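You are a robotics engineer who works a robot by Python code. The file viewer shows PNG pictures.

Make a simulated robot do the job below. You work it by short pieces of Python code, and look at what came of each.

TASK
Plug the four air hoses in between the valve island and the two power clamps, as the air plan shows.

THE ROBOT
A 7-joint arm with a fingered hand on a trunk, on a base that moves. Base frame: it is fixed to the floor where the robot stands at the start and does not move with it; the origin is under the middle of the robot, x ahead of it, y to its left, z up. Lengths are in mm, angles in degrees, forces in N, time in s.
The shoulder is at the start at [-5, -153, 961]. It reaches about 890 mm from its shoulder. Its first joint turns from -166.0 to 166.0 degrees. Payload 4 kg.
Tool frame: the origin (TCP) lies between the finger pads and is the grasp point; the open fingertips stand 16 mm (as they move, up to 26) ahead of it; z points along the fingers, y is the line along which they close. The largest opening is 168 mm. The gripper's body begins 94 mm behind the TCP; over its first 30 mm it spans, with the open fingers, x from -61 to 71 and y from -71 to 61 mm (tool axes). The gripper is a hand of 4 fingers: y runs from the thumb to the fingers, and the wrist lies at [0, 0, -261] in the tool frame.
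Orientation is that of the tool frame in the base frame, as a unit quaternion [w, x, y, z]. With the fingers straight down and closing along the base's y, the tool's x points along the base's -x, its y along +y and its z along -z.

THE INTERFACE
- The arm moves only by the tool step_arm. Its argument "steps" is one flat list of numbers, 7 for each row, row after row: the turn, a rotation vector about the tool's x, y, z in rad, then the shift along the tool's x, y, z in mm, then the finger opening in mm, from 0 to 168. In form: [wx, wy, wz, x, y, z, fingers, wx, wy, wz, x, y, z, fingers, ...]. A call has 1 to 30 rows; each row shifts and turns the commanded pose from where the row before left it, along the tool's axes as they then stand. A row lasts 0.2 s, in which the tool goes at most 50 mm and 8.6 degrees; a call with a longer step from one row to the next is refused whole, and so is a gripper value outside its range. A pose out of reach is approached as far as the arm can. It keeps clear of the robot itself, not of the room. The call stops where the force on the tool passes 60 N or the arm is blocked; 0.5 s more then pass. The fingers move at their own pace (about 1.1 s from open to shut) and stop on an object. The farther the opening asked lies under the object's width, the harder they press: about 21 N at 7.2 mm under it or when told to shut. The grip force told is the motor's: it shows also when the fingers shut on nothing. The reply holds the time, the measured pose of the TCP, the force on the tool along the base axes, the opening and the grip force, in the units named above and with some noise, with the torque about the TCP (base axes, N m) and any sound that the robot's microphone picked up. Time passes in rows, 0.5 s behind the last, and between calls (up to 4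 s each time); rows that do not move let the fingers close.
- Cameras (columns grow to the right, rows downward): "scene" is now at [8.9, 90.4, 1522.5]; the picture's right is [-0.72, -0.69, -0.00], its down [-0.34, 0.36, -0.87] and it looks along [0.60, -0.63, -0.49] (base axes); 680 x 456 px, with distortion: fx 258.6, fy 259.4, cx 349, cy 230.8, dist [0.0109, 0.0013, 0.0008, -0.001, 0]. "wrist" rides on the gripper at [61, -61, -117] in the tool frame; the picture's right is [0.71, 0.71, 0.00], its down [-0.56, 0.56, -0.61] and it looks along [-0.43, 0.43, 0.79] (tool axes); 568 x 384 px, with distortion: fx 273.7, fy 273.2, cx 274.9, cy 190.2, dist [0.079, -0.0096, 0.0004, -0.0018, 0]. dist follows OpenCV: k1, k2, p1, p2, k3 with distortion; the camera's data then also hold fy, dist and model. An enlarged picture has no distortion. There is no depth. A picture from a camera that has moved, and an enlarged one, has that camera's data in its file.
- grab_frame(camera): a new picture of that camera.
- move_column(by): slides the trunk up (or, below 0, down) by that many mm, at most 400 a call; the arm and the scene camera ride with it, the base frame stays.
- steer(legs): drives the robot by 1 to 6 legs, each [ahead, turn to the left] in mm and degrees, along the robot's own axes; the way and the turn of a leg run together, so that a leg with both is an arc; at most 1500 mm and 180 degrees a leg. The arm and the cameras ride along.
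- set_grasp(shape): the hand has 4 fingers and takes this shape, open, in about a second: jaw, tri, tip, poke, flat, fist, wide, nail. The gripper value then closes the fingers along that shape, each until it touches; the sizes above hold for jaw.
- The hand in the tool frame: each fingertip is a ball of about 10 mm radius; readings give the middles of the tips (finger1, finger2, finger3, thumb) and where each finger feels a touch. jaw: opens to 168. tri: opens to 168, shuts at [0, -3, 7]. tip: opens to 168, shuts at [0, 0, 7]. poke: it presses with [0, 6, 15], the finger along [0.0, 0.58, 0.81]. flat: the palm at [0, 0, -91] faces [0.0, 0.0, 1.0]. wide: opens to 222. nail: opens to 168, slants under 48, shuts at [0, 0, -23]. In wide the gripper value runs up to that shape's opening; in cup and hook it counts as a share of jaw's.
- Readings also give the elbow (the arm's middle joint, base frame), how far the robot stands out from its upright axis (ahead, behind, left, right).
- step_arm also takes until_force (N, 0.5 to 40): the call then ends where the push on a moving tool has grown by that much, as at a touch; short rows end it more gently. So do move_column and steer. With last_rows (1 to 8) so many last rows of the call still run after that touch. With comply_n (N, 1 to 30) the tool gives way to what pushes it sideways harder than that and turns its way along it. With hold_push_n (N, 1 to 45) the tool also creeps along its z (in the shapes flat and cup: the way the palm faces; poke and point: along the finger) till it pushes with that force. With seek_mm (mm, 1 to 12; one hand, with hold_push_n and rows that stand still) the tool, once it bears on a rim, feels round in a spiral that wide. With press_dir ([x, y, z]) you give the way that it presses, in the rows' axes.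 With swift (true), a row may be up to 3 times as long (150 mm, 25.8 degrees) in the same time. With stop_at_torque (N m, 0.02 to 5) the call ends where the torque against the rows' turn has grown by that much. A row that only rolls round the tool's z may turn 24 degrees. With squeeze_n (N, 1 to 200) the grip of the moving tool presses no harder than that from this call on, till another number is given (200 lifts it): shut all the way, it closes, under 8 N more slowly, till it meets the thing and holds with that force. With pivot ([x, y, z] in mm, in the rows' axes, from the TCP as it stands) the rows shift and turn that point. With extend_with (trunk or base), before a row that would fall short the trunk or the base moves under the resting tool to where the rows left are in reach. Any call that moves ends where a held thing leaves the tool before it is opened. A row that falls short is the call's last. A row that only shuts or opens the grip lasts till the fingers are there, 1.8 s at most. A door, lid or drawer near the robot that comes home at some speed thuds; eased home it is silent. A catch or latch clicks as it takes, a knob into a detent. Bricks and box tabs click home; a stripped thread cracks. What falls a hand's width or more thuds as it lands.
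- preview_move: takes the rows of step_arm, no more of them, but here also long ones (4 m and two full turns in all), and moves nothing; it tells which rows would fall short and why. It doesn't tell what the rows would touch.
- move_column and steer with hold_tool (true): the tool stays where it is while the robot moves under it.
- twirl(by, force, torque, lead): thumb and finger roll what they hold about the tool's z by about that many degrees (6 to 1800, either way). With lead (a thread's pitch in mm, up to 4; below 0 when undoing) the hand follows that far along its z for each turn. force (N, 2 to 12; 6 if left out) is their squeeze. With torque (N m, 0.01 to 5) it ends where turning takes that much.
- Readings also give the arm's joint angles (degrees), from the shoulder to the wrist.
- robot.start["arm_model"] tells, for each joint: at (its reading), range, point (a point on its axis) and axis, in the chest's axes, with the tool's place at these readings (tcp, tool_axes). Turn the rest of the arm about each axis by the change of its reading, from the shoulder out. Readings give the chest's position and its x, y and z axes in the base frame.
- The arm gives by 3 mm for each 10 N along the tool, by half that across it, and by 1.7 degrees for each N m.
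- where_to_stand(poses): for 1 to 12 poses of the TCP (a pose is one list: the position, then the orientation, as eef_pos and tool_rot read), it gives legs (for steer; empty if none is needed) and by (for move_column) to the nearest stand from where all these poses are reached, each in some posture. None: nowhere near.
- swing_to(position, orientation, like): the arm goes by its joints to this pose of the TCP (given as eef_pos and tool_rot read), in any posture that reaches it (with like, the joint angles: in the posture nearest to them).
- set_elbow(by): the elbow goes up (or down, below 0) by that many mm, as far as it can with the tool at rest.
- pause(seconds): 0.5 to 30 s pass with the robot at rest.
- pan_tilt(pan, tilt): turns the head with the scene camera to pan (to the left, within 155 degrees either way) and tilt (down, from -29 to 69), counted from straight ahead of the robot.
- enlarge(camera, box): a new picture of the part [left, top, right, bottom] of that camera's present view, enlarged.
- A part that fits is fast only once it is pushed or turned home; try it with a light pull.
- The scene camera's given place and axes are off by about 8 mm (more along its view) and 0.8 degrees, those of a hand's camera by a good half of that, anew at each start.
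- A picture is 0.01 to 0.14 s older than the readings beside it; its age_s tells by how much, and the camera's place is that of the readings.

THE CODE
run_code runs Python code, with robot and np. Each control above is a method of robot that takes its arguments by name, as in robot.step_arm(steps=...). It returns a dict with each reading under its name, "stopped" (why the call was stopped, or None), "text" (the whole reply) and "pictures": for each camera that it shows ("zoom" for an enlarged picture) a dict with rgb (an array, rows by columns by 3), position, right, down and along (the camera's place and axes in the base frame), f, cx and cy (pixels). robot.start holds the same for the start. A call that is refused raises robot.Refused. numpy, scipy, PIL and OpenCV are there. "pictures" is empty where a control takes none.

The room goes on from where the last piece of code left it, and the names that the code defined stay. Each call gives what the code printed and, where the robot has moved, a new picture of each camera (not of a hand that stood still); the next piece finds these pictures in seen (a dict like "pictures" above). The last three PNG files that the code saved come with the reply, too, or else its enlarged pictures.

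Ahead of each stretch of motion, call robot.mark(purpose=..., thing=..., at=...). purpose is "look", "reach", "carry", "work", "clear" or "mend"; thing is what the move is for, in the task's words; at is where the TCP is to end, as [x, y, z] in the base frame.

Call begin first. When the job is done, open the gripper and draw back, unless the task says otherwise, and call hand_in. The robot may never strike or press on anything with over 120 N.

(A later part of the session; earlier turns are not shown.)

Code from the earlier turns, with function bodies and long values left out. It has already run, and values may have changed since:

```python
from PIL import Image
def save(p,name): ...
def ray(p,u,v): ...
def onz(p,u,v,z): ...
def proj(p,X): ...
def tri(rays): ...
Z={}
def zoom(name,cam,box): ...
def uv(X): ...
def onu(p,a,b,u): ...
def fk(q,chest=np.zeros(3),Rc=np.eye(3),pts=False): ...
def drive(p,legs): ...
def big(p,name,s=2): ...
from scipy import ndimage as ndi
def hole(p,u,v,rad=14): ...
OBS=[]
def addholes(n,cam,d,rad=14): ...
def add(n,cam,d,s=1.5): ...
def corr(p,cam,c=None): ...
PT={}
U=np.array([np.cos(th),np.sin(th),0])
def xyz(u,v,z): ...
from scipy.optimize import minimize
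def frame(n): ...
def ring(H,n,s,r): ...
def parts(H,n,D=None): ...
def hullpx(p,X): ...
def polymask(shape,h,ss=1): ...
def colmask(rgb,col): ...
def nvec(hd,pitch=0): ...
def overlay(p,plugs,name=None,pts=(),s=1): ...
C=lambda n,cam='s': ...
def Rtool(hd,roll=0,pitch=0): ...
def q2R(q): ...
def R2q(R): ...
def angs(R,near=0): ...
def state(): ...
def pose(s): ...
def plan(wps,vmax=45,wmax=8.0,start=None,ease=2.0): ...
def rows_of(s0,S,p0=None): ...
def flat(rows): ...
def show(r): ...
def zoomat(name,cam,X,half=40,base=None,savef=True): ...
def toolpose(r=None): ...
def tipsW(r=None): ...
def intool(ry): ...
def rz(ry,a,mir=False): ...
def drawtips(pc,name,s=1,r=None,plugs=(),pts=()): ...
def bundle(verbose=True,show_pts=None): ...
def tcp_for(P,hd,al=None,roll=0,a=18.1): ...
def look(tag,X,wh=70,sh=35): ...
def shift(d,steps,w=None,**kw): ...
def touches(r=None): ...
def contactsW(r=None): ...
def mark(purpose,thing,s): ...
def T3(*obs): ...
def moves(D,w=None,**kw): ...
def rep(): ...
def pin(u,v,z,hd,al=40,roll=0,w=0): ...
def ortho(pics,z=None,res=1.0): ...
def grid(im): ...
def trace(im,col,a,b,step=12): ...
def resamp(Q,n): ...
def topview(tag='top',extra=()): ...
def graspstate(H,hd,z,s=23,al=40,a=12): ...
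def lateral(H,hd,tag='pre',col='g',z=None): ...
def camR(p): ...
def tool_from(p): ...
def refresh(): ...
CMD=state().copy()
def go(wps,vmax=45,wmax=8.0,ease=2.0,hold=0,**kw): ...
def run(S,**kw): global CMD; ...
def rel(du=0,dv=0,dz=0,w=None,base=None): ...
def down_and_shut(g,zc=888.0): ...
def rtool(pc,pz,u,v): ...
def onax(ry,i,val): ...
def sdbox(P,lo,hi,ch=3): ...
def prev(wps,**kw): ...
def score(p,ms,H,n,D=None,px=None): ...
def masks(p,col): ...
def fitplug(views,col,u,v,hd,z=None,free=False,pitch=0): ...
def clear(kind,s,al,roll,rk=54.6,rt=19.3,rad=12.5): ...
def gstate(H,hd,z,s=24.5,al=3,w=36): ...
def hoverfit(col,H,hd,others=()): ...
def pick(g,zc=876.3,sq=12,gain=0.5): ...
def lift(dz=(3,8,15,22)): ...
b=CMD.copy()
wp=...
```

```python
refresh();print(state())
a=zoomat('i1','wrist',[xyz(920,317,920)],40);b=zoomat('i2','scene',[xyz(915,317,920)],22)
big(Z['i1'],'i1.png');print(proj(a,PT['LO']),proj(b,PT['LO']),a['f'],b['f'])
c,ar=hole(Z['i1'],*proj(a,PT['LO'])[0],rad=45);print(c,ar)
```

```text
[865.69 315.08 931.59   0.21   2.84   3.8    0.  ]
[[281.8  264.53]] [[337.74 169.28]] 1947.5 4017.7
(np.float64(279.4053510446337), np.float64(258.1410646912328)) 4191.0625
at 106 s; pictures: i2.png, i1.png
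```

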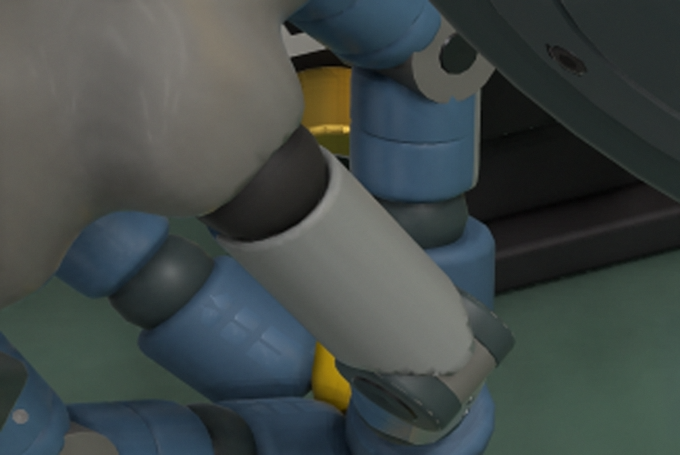

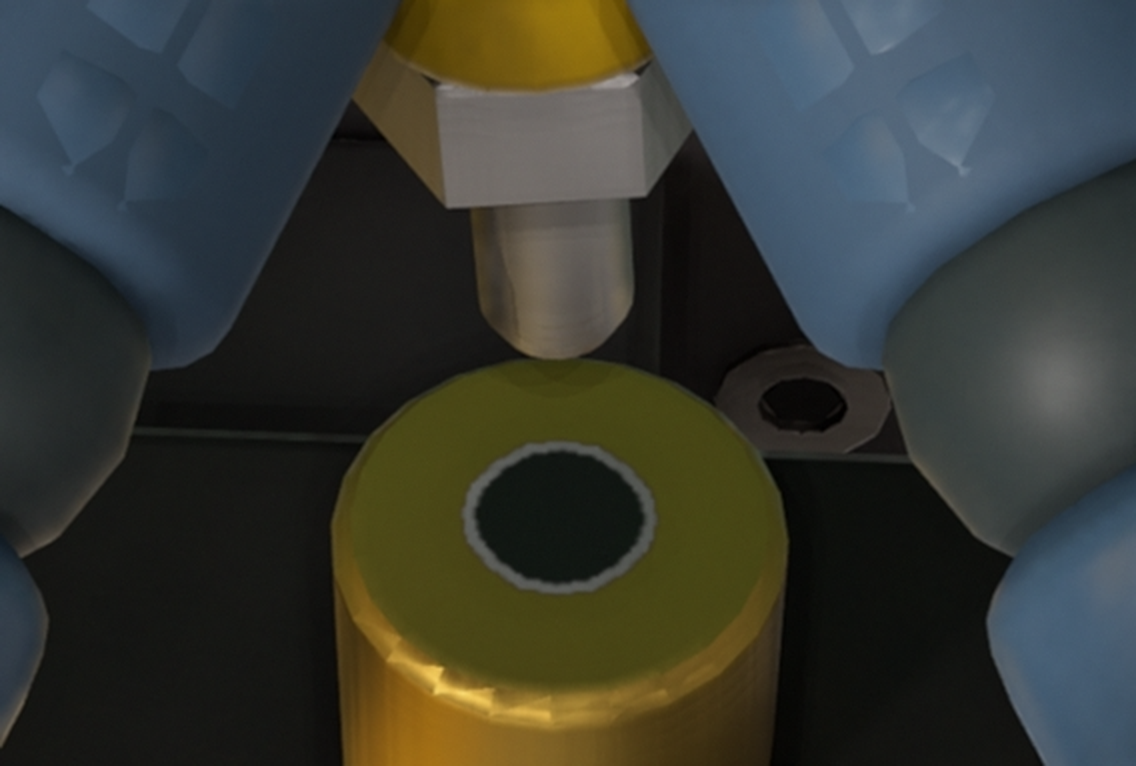

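```python
OBS.append(('i1','w','LO',c[0],c[1],1.5))
PORTS=['A','B','C','D','LO','LS','RO','RS']
bundle(verbose=False,show_pts=PORTS)
a=C('i1','w');p,R=tool_from(Z['i1'])
for z in (12,13.8,15.5):
    t=onax(rtool(a,Z['i1'],556/2,313/2),2,z);print(z,t,uv(p+R@t))
for u in (930,932,934): print(uv(onu(a,*c,u)))
def ellipse_w(pz,q,rad):
    g=pz['rgb'].astype(float).mean(2);u,v=int(round(q[0])),int(round(q[1]));ws=[]
    for ang in np.linspace(0,np.pi*2,36,endpoint=False):
        rr=np.arange(2,rad,.1);val=ndi.map_coordinates(g,[q[1]+rr*np.sin(ang),q[0]+rr*np.cos(ang)],order=1)
        b_=ndi.map_coordinates(pz['rgb'][...,2].astype(float),[q[1]+rr*np.sin(ang),q[0]+rr*np.cos(ang)],order=1)
        w_=np.maximum(b_-b_.max()*.6,0);k=(rr*w_).sum()/w_.sum();ws.append([q[0]+k*np.cos(ang),q[1]+k*np.sin(ang)])
    return np.array(ws)
def ringrad(n,k,rad,cam='w'):
    pc=C(n,cam);q=[o for o in OBS if o[0]==n and o[2]==k][0][3:5];E=ellipse_w(Z[n],q,rad);u=uv(PT[k])[0]
    P=np.array([uv(onu(pc,*e,u))[1:] for e in E]);A=np.c_[2*P,np.ones(len(P))];s=np.linalg.lstsq(A,(P**2).sum(1),rcond=None)[0]
    return s[:2],np.sqrt(s[2]+s[:2]@s[:2]),np.linalg.norm(pc['position']-PT[k])
print(ringrad('m0','B',26),ringrad('m0','C',22),ringrad('i1','LO',58))
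```

```text
cost 13.2 n 222
s [ -0.59  -0.02  -0.08  14.22   9.28 -16.96] [0.06 0.04 0.03 0.87 1.1  0.53]
w [-0.08  0.44 -0.04 -1.38  1.05  3.53] [0.09 0.1  0.13 0.56 0.93 1.21]
A [932.92 -25.65 918.65] [0.91 0.7  1.24]
B [933.14 -80.61 918.55] [0.84 0.69 1.23]
C [ 933.05 -135.73  918.62] [0.7  0.69 1.18]
D [ 932.97 -190.78  918.71] [0.6  0.68 1.15]
LO [931.59 316.62 919.5 ] [1.61 0.56 1.22]
LS [931.95 251.73 919.34] [1.86 0.62 1.65]
RO [ 933.2  -403.33  918.58] [1.56 1.67 1.74]
RS [ 933.15 -468.3   918.6 ] [1.51 1.8  1.73]
12 [-31.27  33.71  12.  ] [912.34 316.38 922.59]
13.8 [-32.54  35.03  13.8 ] [914.28 316.33 920.92]
15.5 [-33.73  36.27  15.5 ] [916.11 316.29 919.34]
[930.   316.6  920.47]
[932.   316.56 918.91]
[934.   316.52 917.36]
(array([-80.63, 918.89]), np.float64(4.464537180584411), np.float64(270.2919950887467)) (array([-135.8 ,  919.01]), np.float64(4.45999856713562), np.float64(286.612905847526)) (array([316.56, 919.17]), np.float64(4.423929493892177), np.float64(197.15582955461406))
at 106 s; pictures: none, as the robot has not moved
```

```python
PORT={k:uv(PT[k]) for k in PORTS}
for k in PORTS: PORT[k][0]=933.05;PORT[k][2]=918.6
PORT['LO'][1]=316.56;PORT['LS'][1]=251.6
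TIP=np.array([-32.5,35.0,13.8])
def tipstate(tip_uvz,hd,roll,al,w=0):
    return np.r_[uv(xyz(*tip_uvz)-Rtool(hd,roll,al)@TIP),hd,roll,al,w]
def tipnow():
    refresh();p,R=toolpose();return uv(p+R@TIP)
def portlook(k,tag='i1',half=40):
    t=tipnow();a=zoomat(tag,'wrist',[xyz(*PORT[k])-U*6],half,savef=False)
    im=overlay(a,[],None,pts=[xyz(*PORT[k]),xyz(*t)],s=2);Image.fromarray(im).save(tag+'.png')
    print('state',state(),'cmd',CMD,'\ntip',t,'port-tip',PORT[k]-t);return a,t
off=(state()-CMD)[:3];print(off)
mark('work','yellow hose into LEFT OPEN',[900,315,929])
g=tipstate(PORT['LO']-[4.5,0,0],-1,3,5);g[:3]-=off*[0,.5,.5]
r=go([g],vmax=7,ease=1.5,hold=2)
a,t=portlook('LO')
```

```text
[-2.31 -1.92 -0.41]
t 107.3 stop None | uvz [878.71 316.02 929.5 ] ang [-0.91  2.96  5.04] | F(uvz) [ 0.16 -0.99  0.  ] T [-0.    0.01  0.  ] | w 14.0 gf 8.0
  tips [[12.7, 0.4, 5.8], [-0.6, 19.0, 5.0], [-18.7, -0.4, 5.3], [1.0, -13.7, 6.5]] j [-7.9, -42.4, 53.8, 50.7, 21.0, 73.6, -13.9] trunk [-585.0, 5.0]
  > mean force: [0.43, -0.01, -0.39]
  > touch: [[5.2, -0.4, 8.4], [-4.9, 14.6, 7.0], [-14.0, 4.4, 7.5], [-1.2, -5.6, 7.6]]
  > joints allow a turn about the tool's z of: [250.0, -160.0]
state [877.24 314.03 929.55  -0.85   2.9    4.93   0.  ] cmd [879.78 317.33 928.46  -1.     3.     5.     0.  ] 
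tip [925.99 314.37 919.83] port-tip [ 7.06  2.19 -1.23]
at 107 s; pictures: scene, wrist, i1.png
```

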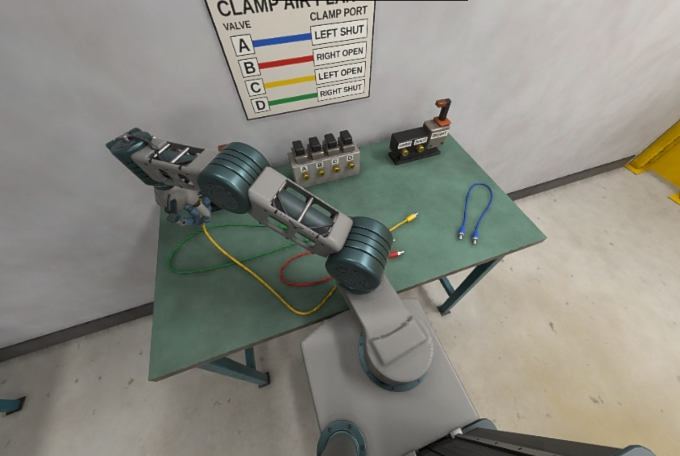

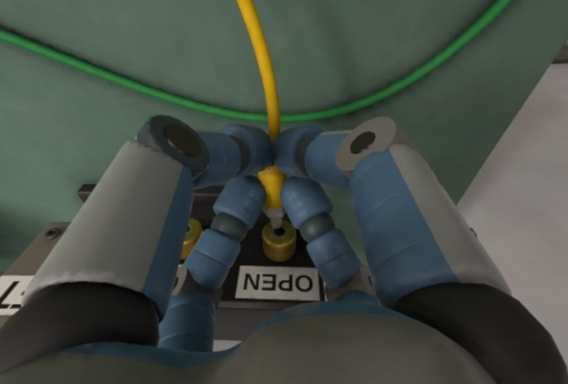

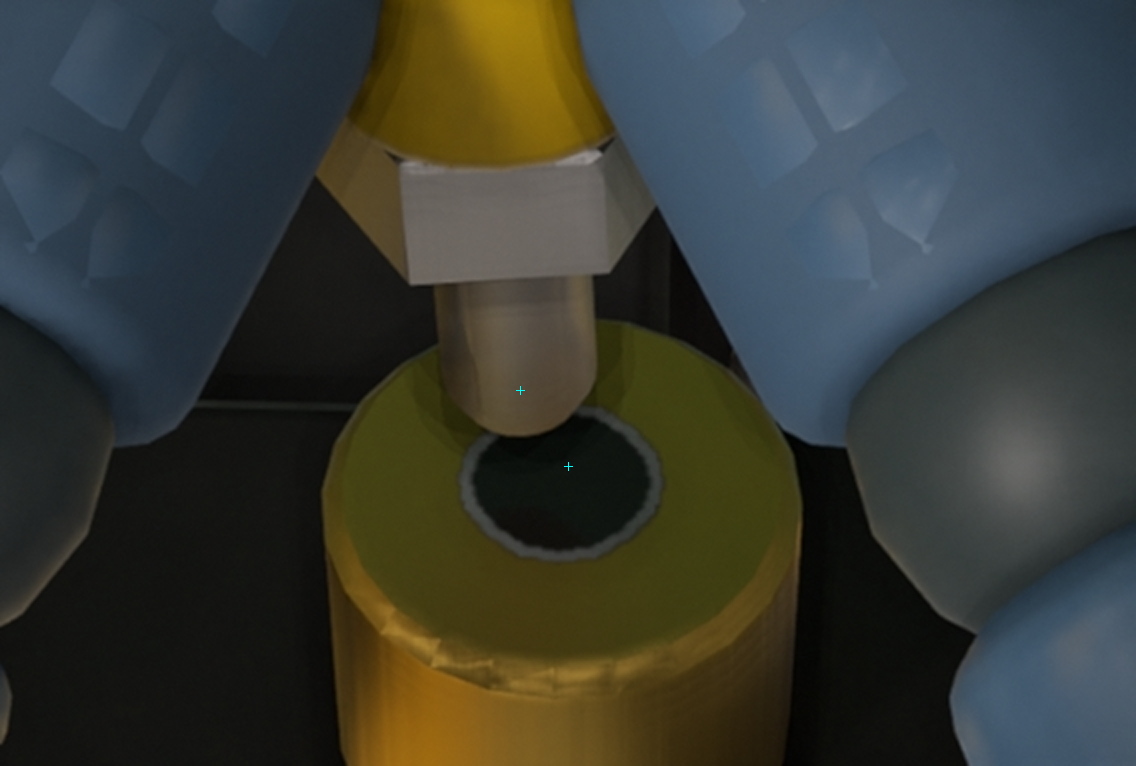

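```python
b=rel(dv=1.6,dz=-0.8)
r=run([rel(base=b,du=d) for d in (1,2.5,4,5.5,7,8.5,10,11.5,13,14.5,16)],until_force=3.5);rep()
a,t=portlook('LO')
```

```text
t 109.8 stop stopped in row 10: the force on the tool changed by as much as was asked; the commanded pose now lies on the row's line, as far along as the tool got | uvz [890.44 318.25 930.3 ] ang [-1.07  2.96  5.04] | F(uvz) [ 0.1  -0.39  0.5 ] T [ 0.03 -0.03 -0.02] | w 14.3 gf 12.0
  tips [[12.6, -0.2, 5.5], [-0.2, 17.9, 3.6], [-18.7, -0.4, 5.3], [1.0, -13.7, 6.5]] j [-11.5, -37.3, 55.4, 47.8, 22.6, 74.7, -16.9] trunk [-583.0, 7.0]
  > touch: [[4.5, 0.0, 8.5], [-3.4, 13.9, 7.3], [-13.9, 4.1, 7.1], [-1.0, -6.4, 7.4]]
  > joints allow a turn about the tool's z of: [240.0, -150.0]
  > stopped in row 10: the force on the tool changed by as much as was asked; the commanded pose now lies on the row's line, as far along as the tool got
  tipsW [array([882.1 , 326.88, 923.58]), array([903.79, 330.32, 927.2 ]), array([903.47, 304.25, 926.86]), array([880.44, 309.13, 923.38])]
  touchW [array([888.08, 321.04, 921.4 ]), array([903.43, 325.05, 923.73]), array([903.57, 310.72, 924.71]), array([887.16, 312.7 , 922.87])]
state [888.34 317.25 929.42  -0.88   3.04   5.02   0.  ] cmd [890.44 318.25 930.3   -1.07   2.96   5.04   0.  ] 
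tip [937.11 317.54 919.77] port-tip [-4.06 -0.98 -1.17]
at 110 s; pictures: scene, wrist, i1.png
```

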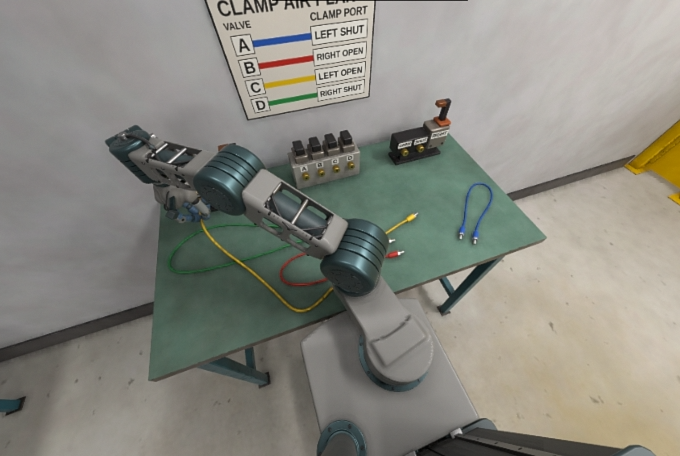

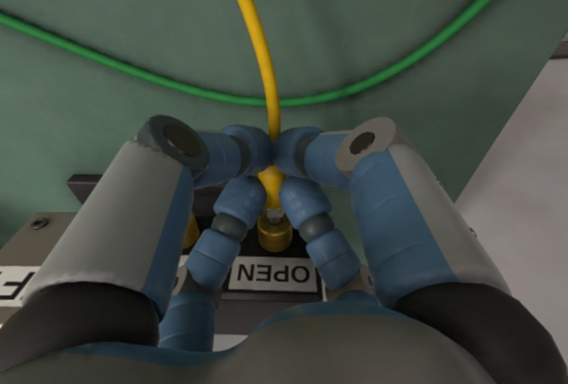

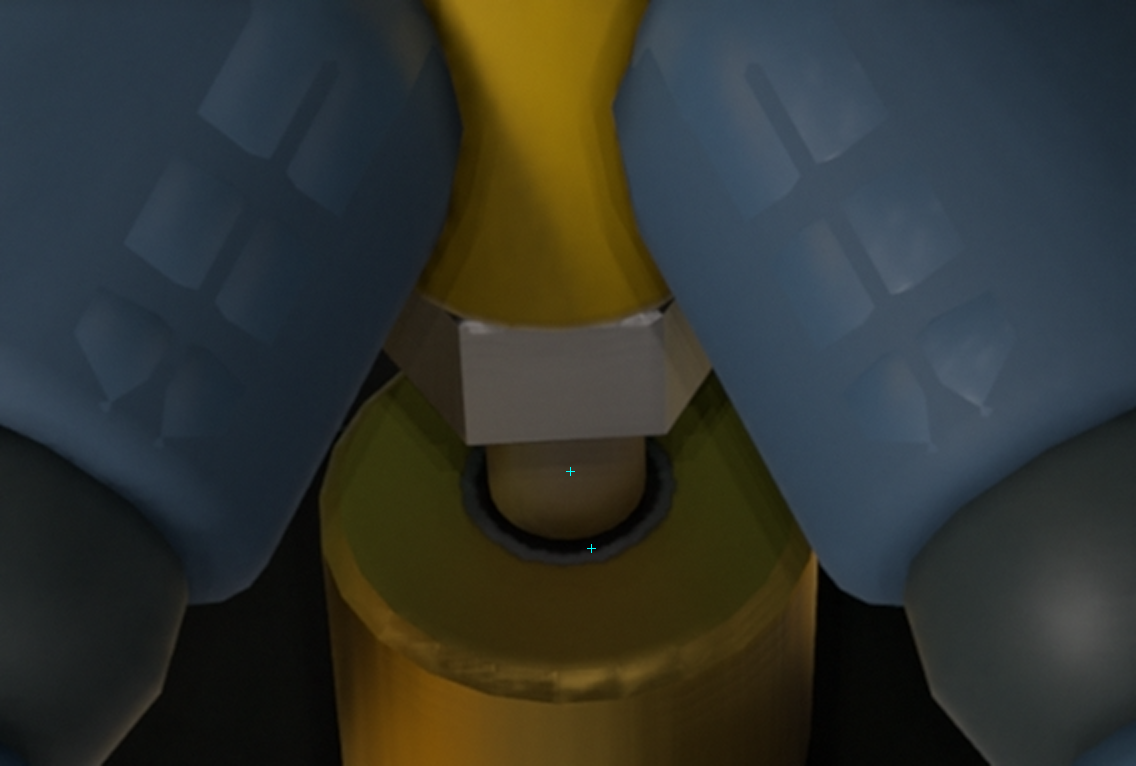

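```python
b=rel(dv=-0.7,dz=-0.7)
r=run([rel(base=b,du=d) for d in np.arange(1.5,16.6,1.5)],until_force=20);rep()
a,t=portlook('LO')
```

```text
t 112.3 stop None | uvz [897.37 318.67 930.2 ] ang [-0.81  3.3   4.48] | F(uvz) [-17.15  -5.15   4.9 ] T [ 0.    0.11 -0.12] | w 14.7 gf 4.6
  tips [[15.0, -0.2, 7.7], [0.2, 16.6, 4.0], [-18.7, -0.4, 5.3], [0.4, -15.3, 6.5]] j [-16.2, -30.8, 57.3, 44.4, 24.5, 76.6, -20.8] trunk [-583.0, 7.0]
  > touch: [[7.7, -1.3, 9.4], [-3.6, 12.4, 8.2], [-14.5, 3.7, 7.4], [1.3, -7.5, 9.5]]
  > joints allow a turn about the tool's z of: [230.0, -150.0]
  tipsW [array([887.44, 328.82, 921.1 ]), array([909.46, 330.13, 926.44]), array([910.42, 304.7 , 926.71]), array([886.61, 307.93, 923.47])]
  touchW [array([891.83, 322.73, 920.09]), array([909.4 , 324.24, 922.57]), array([910.63, 310.43, 924.28]), array([891.82, 313.83, 920.51])]
state [894.26 318.96 930.73  -0.92   3.22   4.4    0.  ] cmd [906.94 317.55 929.6   -1.07   2.96   5.04   0.  ] 
tip [942.92 319.17 920.56] port-tip [-9.87 -2.61 -1.96]
at 112 s; pictures: scene, wrist, i1.png
```

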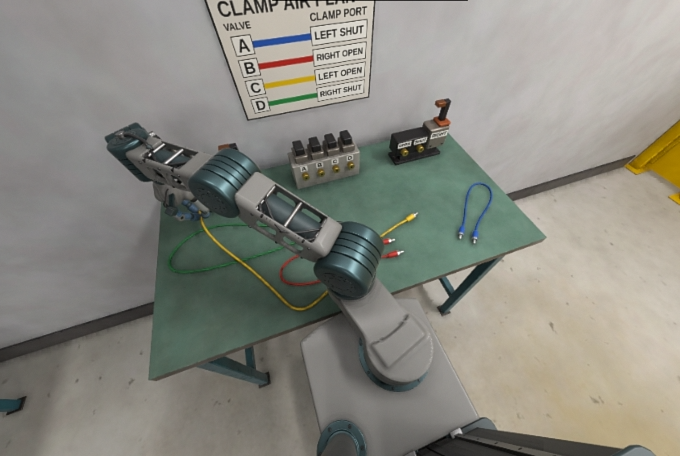

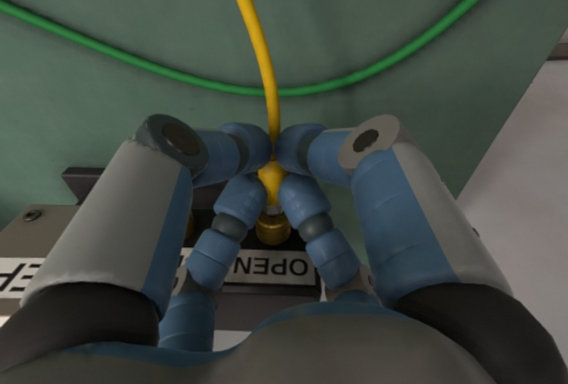

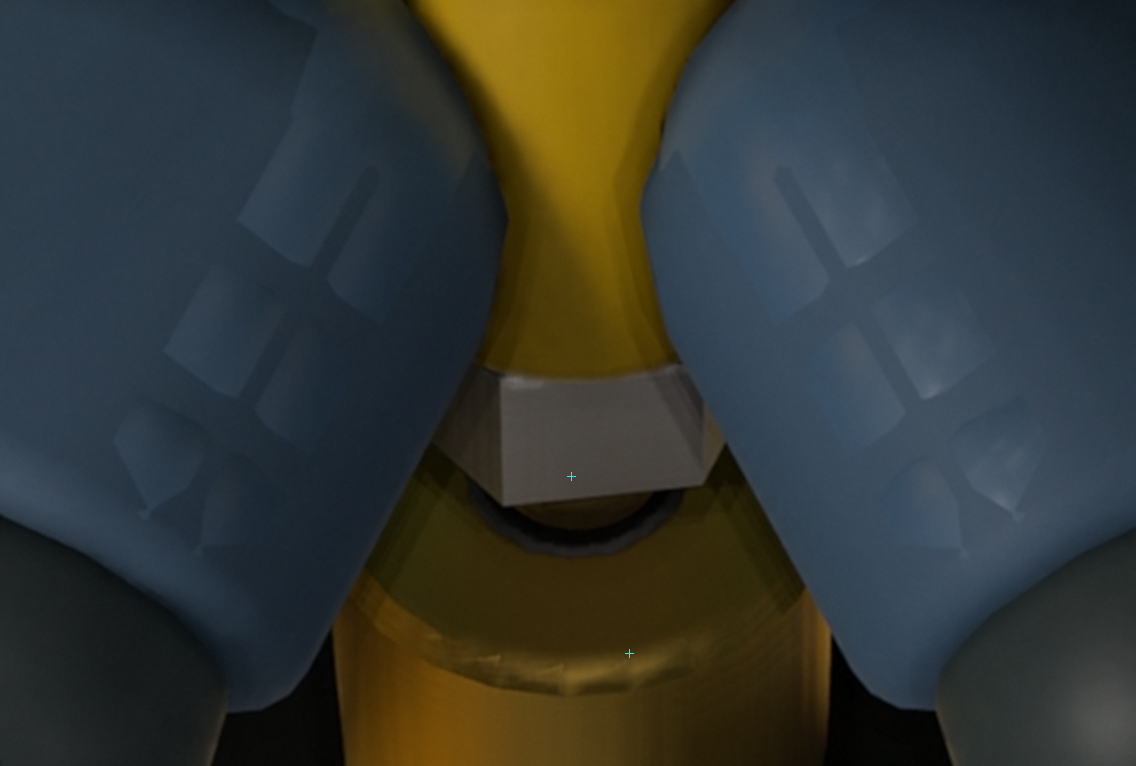

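```python
b=CMD.copy()
r=run([rel(base=b,du=d,dv=-min(d,3)*0.9,dz=min(d,3)*0.15) for d in [0.3,0.8,1.5,3,4.5,6,7.5,9]],until_force=14,squeeze_n=200);rep()
a,t=portlook('LO')
```

```text
t 114.3 stop None | uvz [903.48 318.66 932.9 ] ang [-0.41  3.14  4.27] | F(uvz) [-19.74  -1.7    5.6 ] T [0.   0.22 0.02] | w 14.5 gf 5.0
  tips [[16.0, -0.3, 8.1], [0.2, 16.6, 4.0], [-16.9, 0.5, 3.9], [-0.8, -16.1, 7.6]] j [-19.0, -26.6, 58.0, 42.5, 25.5, 77.7, -23.6] trunk [-583.0, 7.0]
  > touch: [[10.7, -0.9, 11.5], [-4.7, 15.1, 11.2], [-13.9, 5.2, 9.0], [1.7, -9.5, 10.7]]
  > joints allow a turn about the tool's z of: [230.0, -150.0]
  tipsW [array([892.71, 329.38, 923.37]), array([915.48, 330.22, 929.13]), array([915.91, 306.78, 930.57]), array([893.12, 306.39, 925.18])]
  touchW [array([896.23, 325.  , 920.46]), array([918.35, 325.29, 922.39]), array([917.55, 311.93, 925.28]), array([896.31, 312.62, 921.96])]
state [901.86 317.79 933.65  -0.4    3.13   4.18   0.  ] cmd [915.94 314.85 930.05  -1.07   2.96   5.04   0.  ] 
tip [950.48 318.46 923.29] port-tip [-17.43  -1.9   -4.69]
at 114 s; pictures: scene, wrist, i1.png
```

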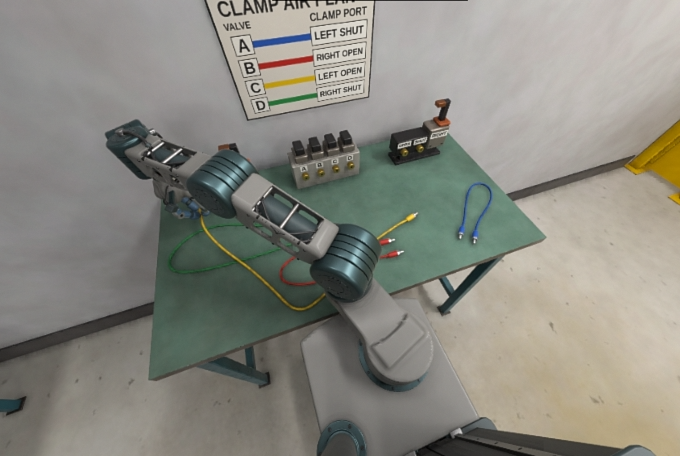

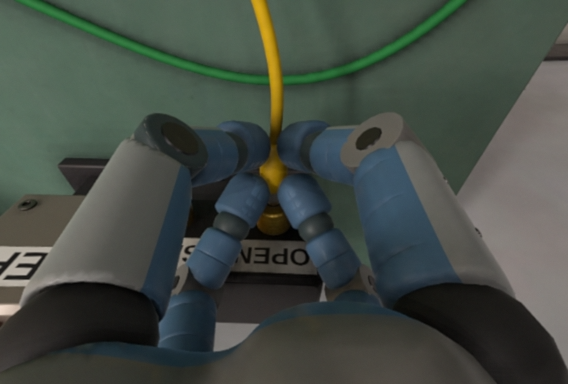

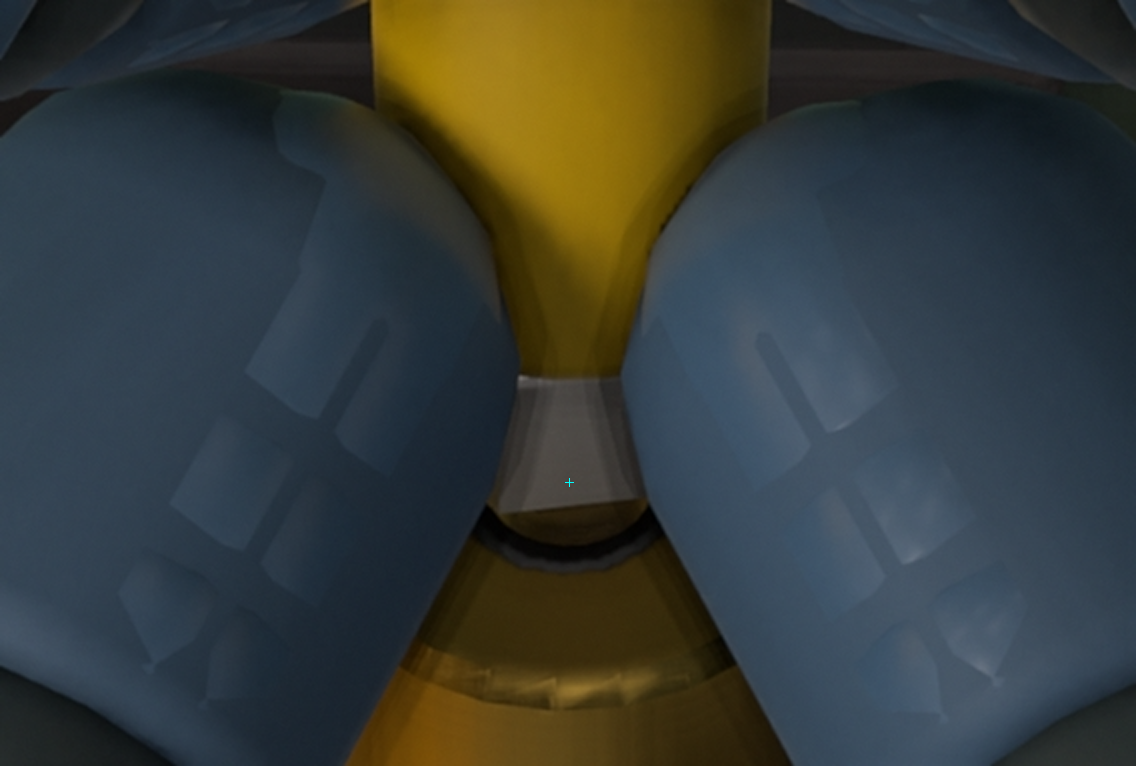

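```python
b=CMD.copy()
r=run([rel(base=b,du=-d,dv=d*0.2,dz=d*0.25) for d in [2,5,8,11,13,13,13]]);rep()
a,t=portlook('LO',half=55)
```

```text
t 116.0 stop None | uvz [900.11 318.48 932.3 ] ang [-0.91  2.85  5.07] | F(uvz) [-3.36 -0.6   3.2 ] T [-0.03  0.06  0.03] | w 13.2 gf 5.0
  tips [[13.7, -0.5, 7.3], [0.1, 17.5, 4.4], [-16.0, 0.3, 3.9], [-0.2, -14.1, 7.3]] j [-15.8, -31.2, 56.3, 45.1, 24.5, 76.1, -20.8] trunk [-583.0, 7.0]
  > mean force: [-3.41, -0.16, 2.85]
  > touch: [[8.2, -1.7, 9.6], [-5.0, 14.6, 12.5], [-13.5, 4.5, 12.7], [1.0, -7.9, 11.5]]
  > joints allow a turn about the tool's z of: [230.0, -150.0]
  tipsW [array([890.94, 327.59, 923.69]), array([913.  , 330.49, 928.39]), array([911.71, 307.01, 929.99]), array([890.76, 308.17, 924.67])]
  touchW [array([894.07, 322.69, 921.9 ]), array([915.15, 324.4 , 920.75]), array([913.77, 311.27, 921.1 ]), array([894.75, 313.12, 920.55])]
state [897.52 317.75 935.49  -0.89   2.98   4.88   0.  ] cmd [902.94 317.45 933.3   -1.07   2.96   5.04   0.  ] 
tip [946.27 318.04 925.72] port-tip [-13.22  -1.48  -7.12]
at 116 s; pictures: scene, wrist, i1.png
```

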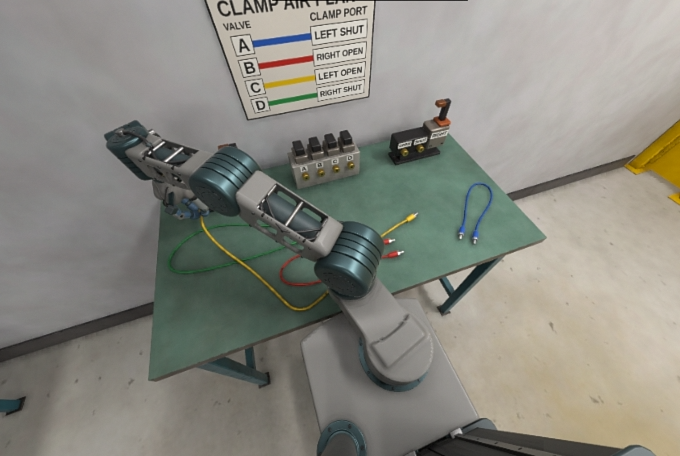

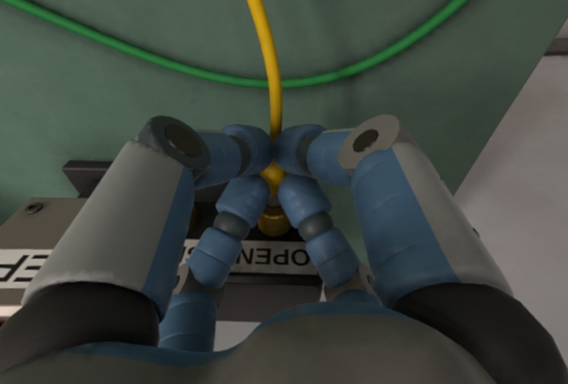

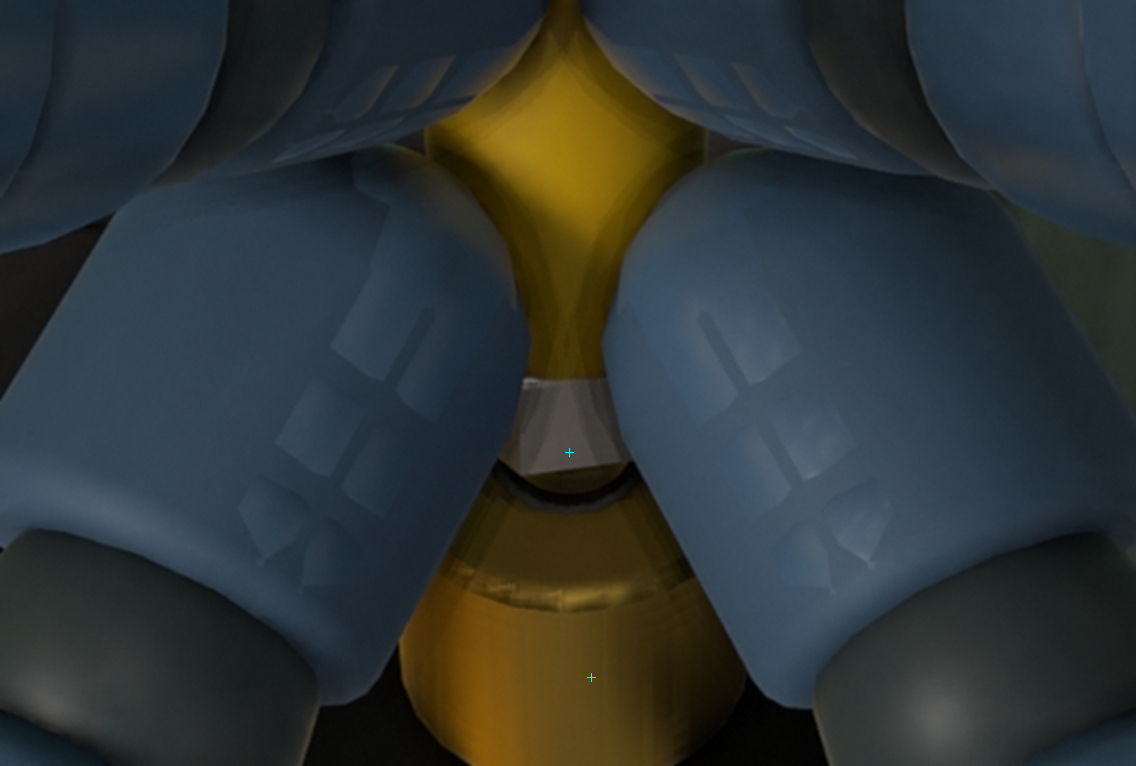

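```python
mark('work','yellow hose: press home in LEFT OPEN',[901,317,925])
b=CMD.copy()
r=run([rel(base=b,du=-3,w=36),rel(base=b,du=-6,dz=-3,w=36),rel(base=b,du=-7,dz=-7,dv=-.7,w=36),rel(base=b,du=-7,dz=-9.5,dv=-.7,w=36)]);rep()
refresh();print(state());zoom('pre','wrist',[205,110,345,250]);big(Z['pre'],'pre.png')
zoomat('i2','scene',[xyz(905,317,920)],25);
```

```text
t 117.3 stop None | uvz [894.12 318.42 922.3 ] ang [-0.91  2.85  5.07] | F(uvz) [-0.56  0.16  0.3 ] T [0.01 0.02 0.  ] | w 36.2 gf 0.1
  tips [[27.9, -0.4, 6.9], [-0.4, 27.9, 7.0], [-29.0, 0.6, 6.4], [0.3, -28.5, 6.8]] j [-12.2, -35.9, 56.3, 47.5, 21.5, 74.0, -16.5] trunk [-583.0, 7.0]
  > joints allow a turn about the tool's z of: [240.0, -150.0]
  tipsW [array([875.19, 337.8 , 912.71]), array([915.06, 337.16, 916.14]), array([915.12, 297.7 , 918.78]), array([874.03, 298.48, 914.72])]
  touchW []
[893.88 316.72 922.84  -0.89   3.06   5.03  36.  ]
at 117 s; pictures: scene, wrist, pre.png, i2.png
```

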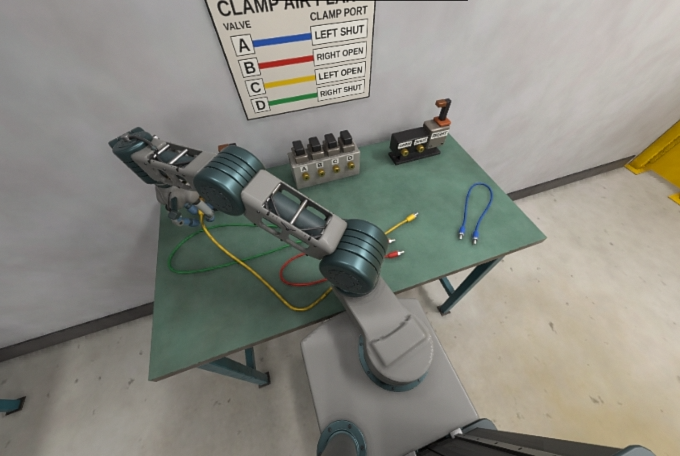

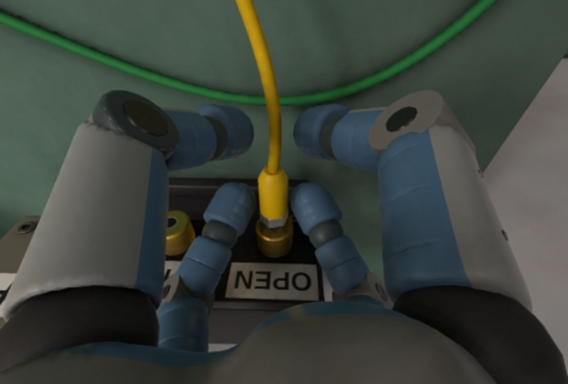

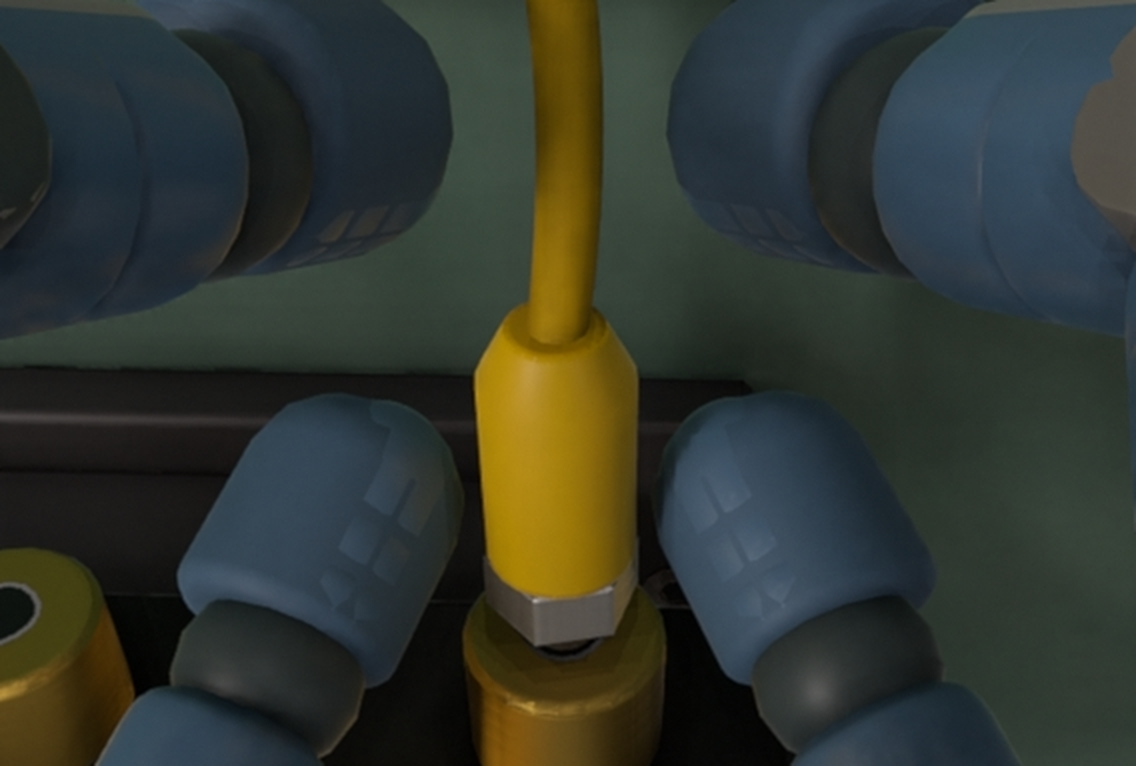

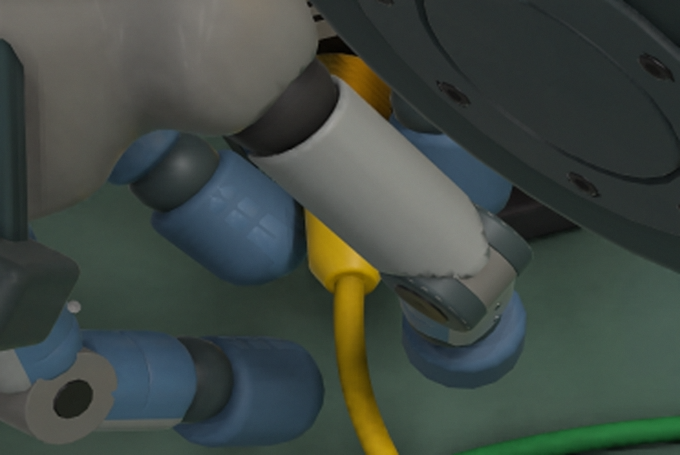

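```python
def fitseated(k,views,col,x0=(7,0,0),name='seat.png'):
    M=xyz(*PORT[k]);MS=[masks(p,col) for p in views];PX=[(np.linalg.norm(M-p['position'])/p['f'])**2 for p in views]
    def un(x): n=nvec(x[1],x[2]);return M-n*x[0],n
    def sc(p,ms,H,n,px):
        P=parts(H,n);hs=hullpx(p,P['sleeve']);hh=hullpx(p,P['hex']);m=polymask(ms[0].shape,hs)
        h=polymask(ms[0].shape,hh)*(1-m)
        return ((m*(2*ms[0]-1+ms[2])).sum()+(h*(2*ms[1]-1+ms[2])).sum())*px
    f=lambda x:-sum(sc(p,m,*un(x),px) for p,m,px in zip(views,MS,PX))
    x=np.array(x0,float)
    for st in (3,1): x=minimize(f,x,method='Nelder-Mead',options=dict(initial_simplex=np.vstack([x,x+st*np.eye(3)]),xatol=.05,fatol=.1)).x
    overlay(views[0],[un(x)],name,pts=[M],s=2);print(k,'gap, yaw, pitch',x);return x
x=fitseated('LO',[C('pre','w')],'y')
r=run([rel(du=1.5,dz=1.3,w=0)]*8,squeeze_n=200);rep();refresh();print(state())
zoom('p1','wrist',[205,110,345,250]);
```

```text
LO gap, yaw, pitch [4.26 1.86 0.39]
t 119.1 stop None | uvz [894.29 317.43 925.  ] ang [-0.91  2.93  4.93] | F(uvz) [-3.77 -0.6   0.7 ] T [ 0.03  0.01 -0.04] | w 13.2 gf 20.6
  tips [[13.2, -0.2, 6.8], [-0.4, 20.3, 5.2], [-21.0, -0.5, 4.2], [0.4, -12.8, 7.1]] j [-12.9, -35.0, 56.4, 47.0, 21.9, 74.6, -17.2] trunk [-583.0, 7.0]
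  > mean force: [-1.45, 0.1, 0.25]
  > touch: [[6.2, 0.0, 4.6], [-4.9, 16.2, 5.8], [-15.2, 3.5, 4.4], [-0.3, -5.9, 5.5]]
  > joints allow a turn about the tool's z of: [240.0, -150.0]
  tipsW [array([885.61, 326.4 , 916.95]), array([909.6 , 330.97, 920.37]), array([908.77, 301.79, 922.84]), array([885.41, 308.45, 917.58])]
  touchW [array([890.4 , 321.63, 919.82]), array([909.8 , 324.86, 920.1 ]), array([907.66, 308.72, 922.18]), array([890.72, 312.82, 919.41])]
[895.34 316.58 924.96  -0.86   2.97   4.87   0.  ]
at 119 s; pictures: scene, wrist, seat.png, p1.png
```

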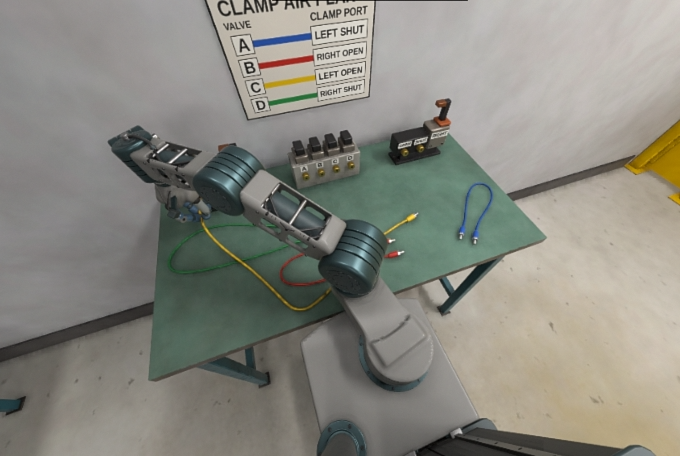

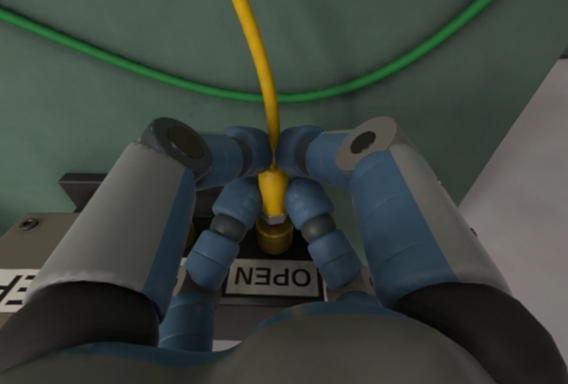

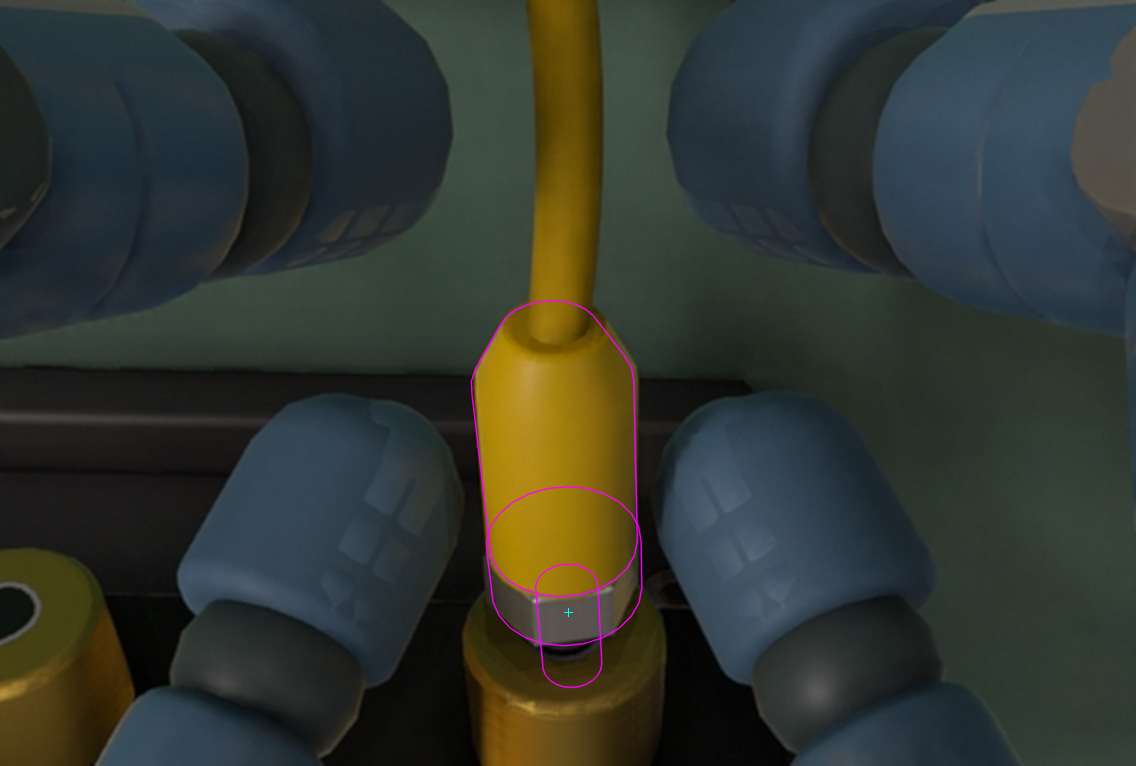

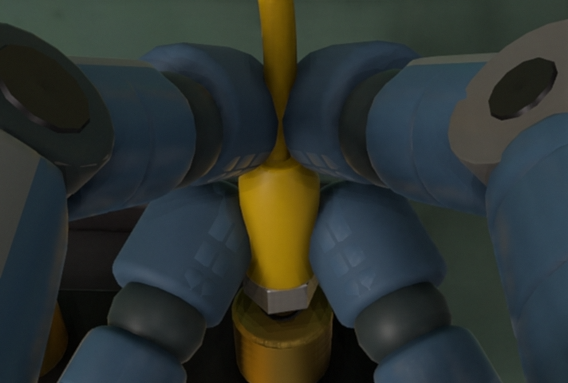

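```python
b=CMD.copy()
r=run([rel(base=b,du=d,dv=-0.17*d) for d in np.arange(2,28.1,2)],until_force=31);rep();refresh();print(state())
zoom('p2','wrist',[205,110,345,250]);big(Z['p2'],'p2.png')
```

```text
t 122.2 stop stopped in row 13: the force on the tool changed by as much as was asked; the commanded pose now lies on the row's line, as far along as the tool got | uvz [900.96 318.4  925.3 ] ang [-0.66  3.44  4.08] | F(uvz) [-10.94   1.4    2.7 ] T [0.01 0.03 0.03] | w 13.7 gf 21.0
  tips [[13.2, -0.2, 6.8], [-0.4, 20.3, 5.2], [-21.0, -0.5, 4.2], [0.4, -12.8, 7.1]] j [-17.0, -29.3, 57.9, 44.3, 23.5, 76.4, -20.8] trunk [-583.0, 7.0]
  > touch: [[5.8, -0.2, 5.1], [-4.2, 16.0, 5.8], [-15.0, 3.6, 5.1], [-1.0, -6.3, 6.2]]
  > joints allow a turn about the tool's z of: [240.0, -150.0]
  > heard: snap
  > stopped in row 13: the force on the tool changed by as much as was asked; the commanded pose now lies on the row's line, as far along as the tool got
  tipsW [array([892.14, 327.27, 917.31]), array([916.15, 331.96, 920.32]), array([915.48, 302.8 , 923.06]), array([892.02, 309.32, 918.09])]
  touchW [array([897.15, 322.09, 919.68]), array([915.75, 326.21, 920.04]), array([914.31, 309.89, 921.64]), array([897.58, 312.91, 919.17])]
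[898.96 316.41 923.94  -0.63   3.54   4.02   0.  ]
at 122 s; pictures: scene, wrist, p2.png
```

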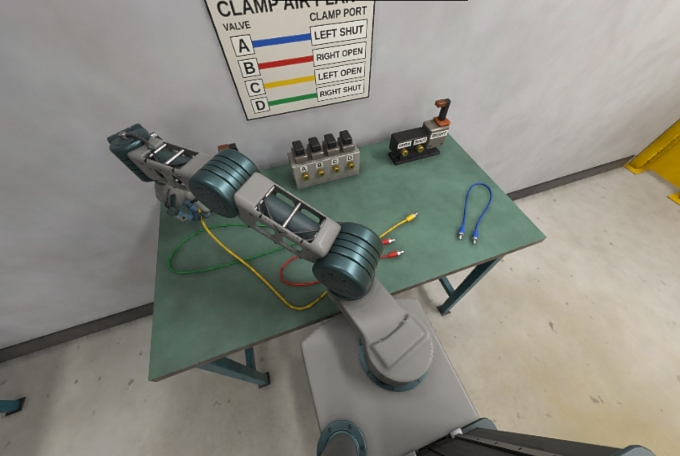

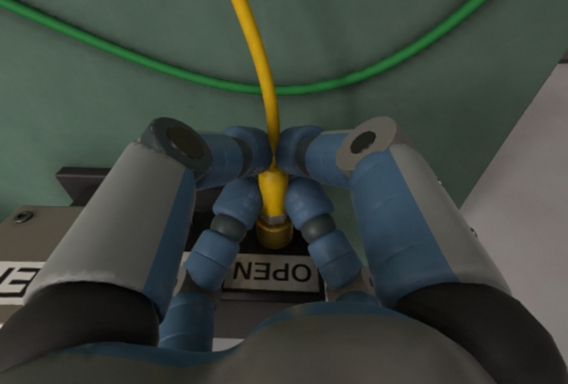

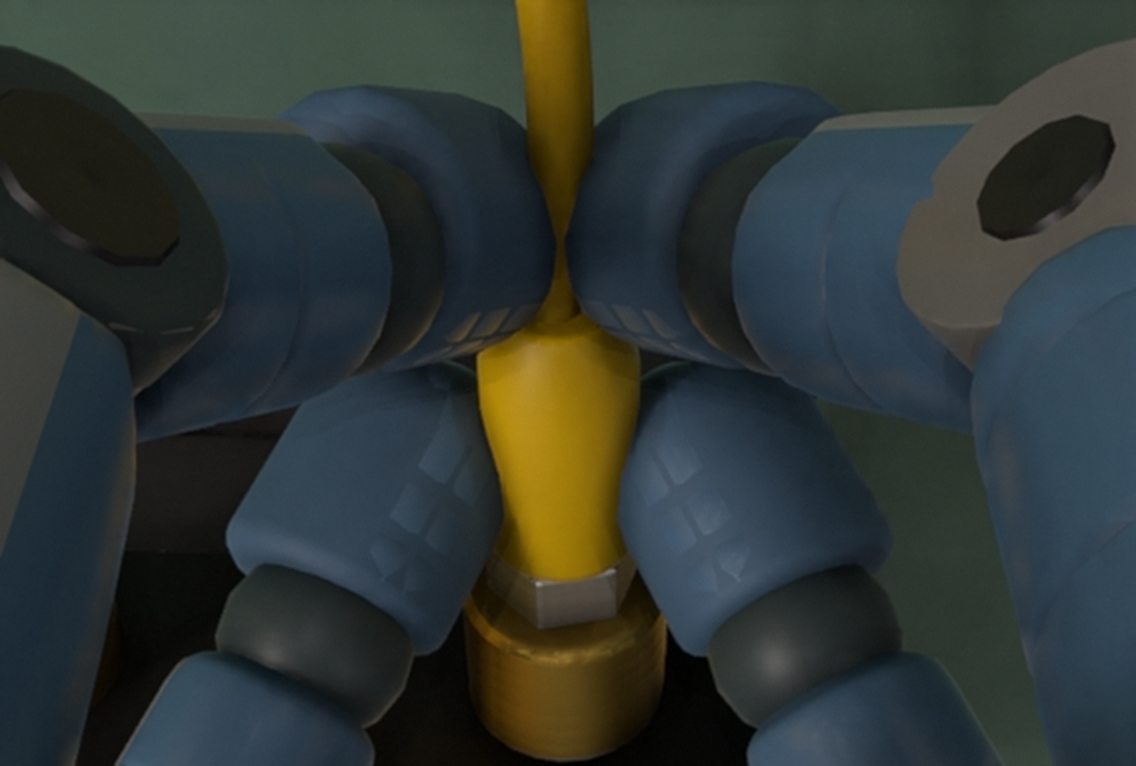

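```python
mark('work','yellow hose in LEFT OPEN: light pull',[897,317,925])
b=CMD.copy()
r=run([rel(base=b,du=-d,dv=0.17*d) for d in (3,6,9,11.5,13,13,13)]);rep();refresh();print(state())
zoom('p3','wrist',[205,110,345,250]);
```

```text
t 123.7 stop None | uvz [897.9  318.61 925.  ] ang [-1.07  2.63  5.6 ] | F(uvz) [13.9   2.61  0.2 ] T [ 0.05 -0.04  0.03] | w 13.4 gf 20.7
  tips [[12.7, 0.4, 5.4], [-0.4, 20.3, 5.2], [-21.0, -0.5, 4.2], [0.0, -10.8, 5.8]] j [-12.6, -35.2, 55.7, 48.2, 21.5, 73.5, -16.5] trunk [-583.0, 7.0]
  > mean force: [13.92, -0.92, 0.72]
  > touch: [[5.0, -0.5, 4.4], [-4.9, 15.7, 6.2], [-15.5, 3.0, 4.7], [-0.5, -4.7, 5.1]]
  > joints allow a turn about the tool's z of: [240.0, -150.0]
  tipsW [array([889.98, 327.76, 918.36]), array([913.3 , 332.14, 920.62]), array([912.38, 302.96, 922.93]), array([890.69, 310.85, 918.84])]
  touchW [array([894.53, 321.65, 920.1 ]), array([913.17, 325.67, 919.91]), array([911.17, 309.31, 922.01]), array([895.36, 314.75, 919.81])]
[896.98 316.31 923.51  -1.3    2.75   5.33   0.  ]
at 124 s; pictures: scene, wrist, p3.png
```

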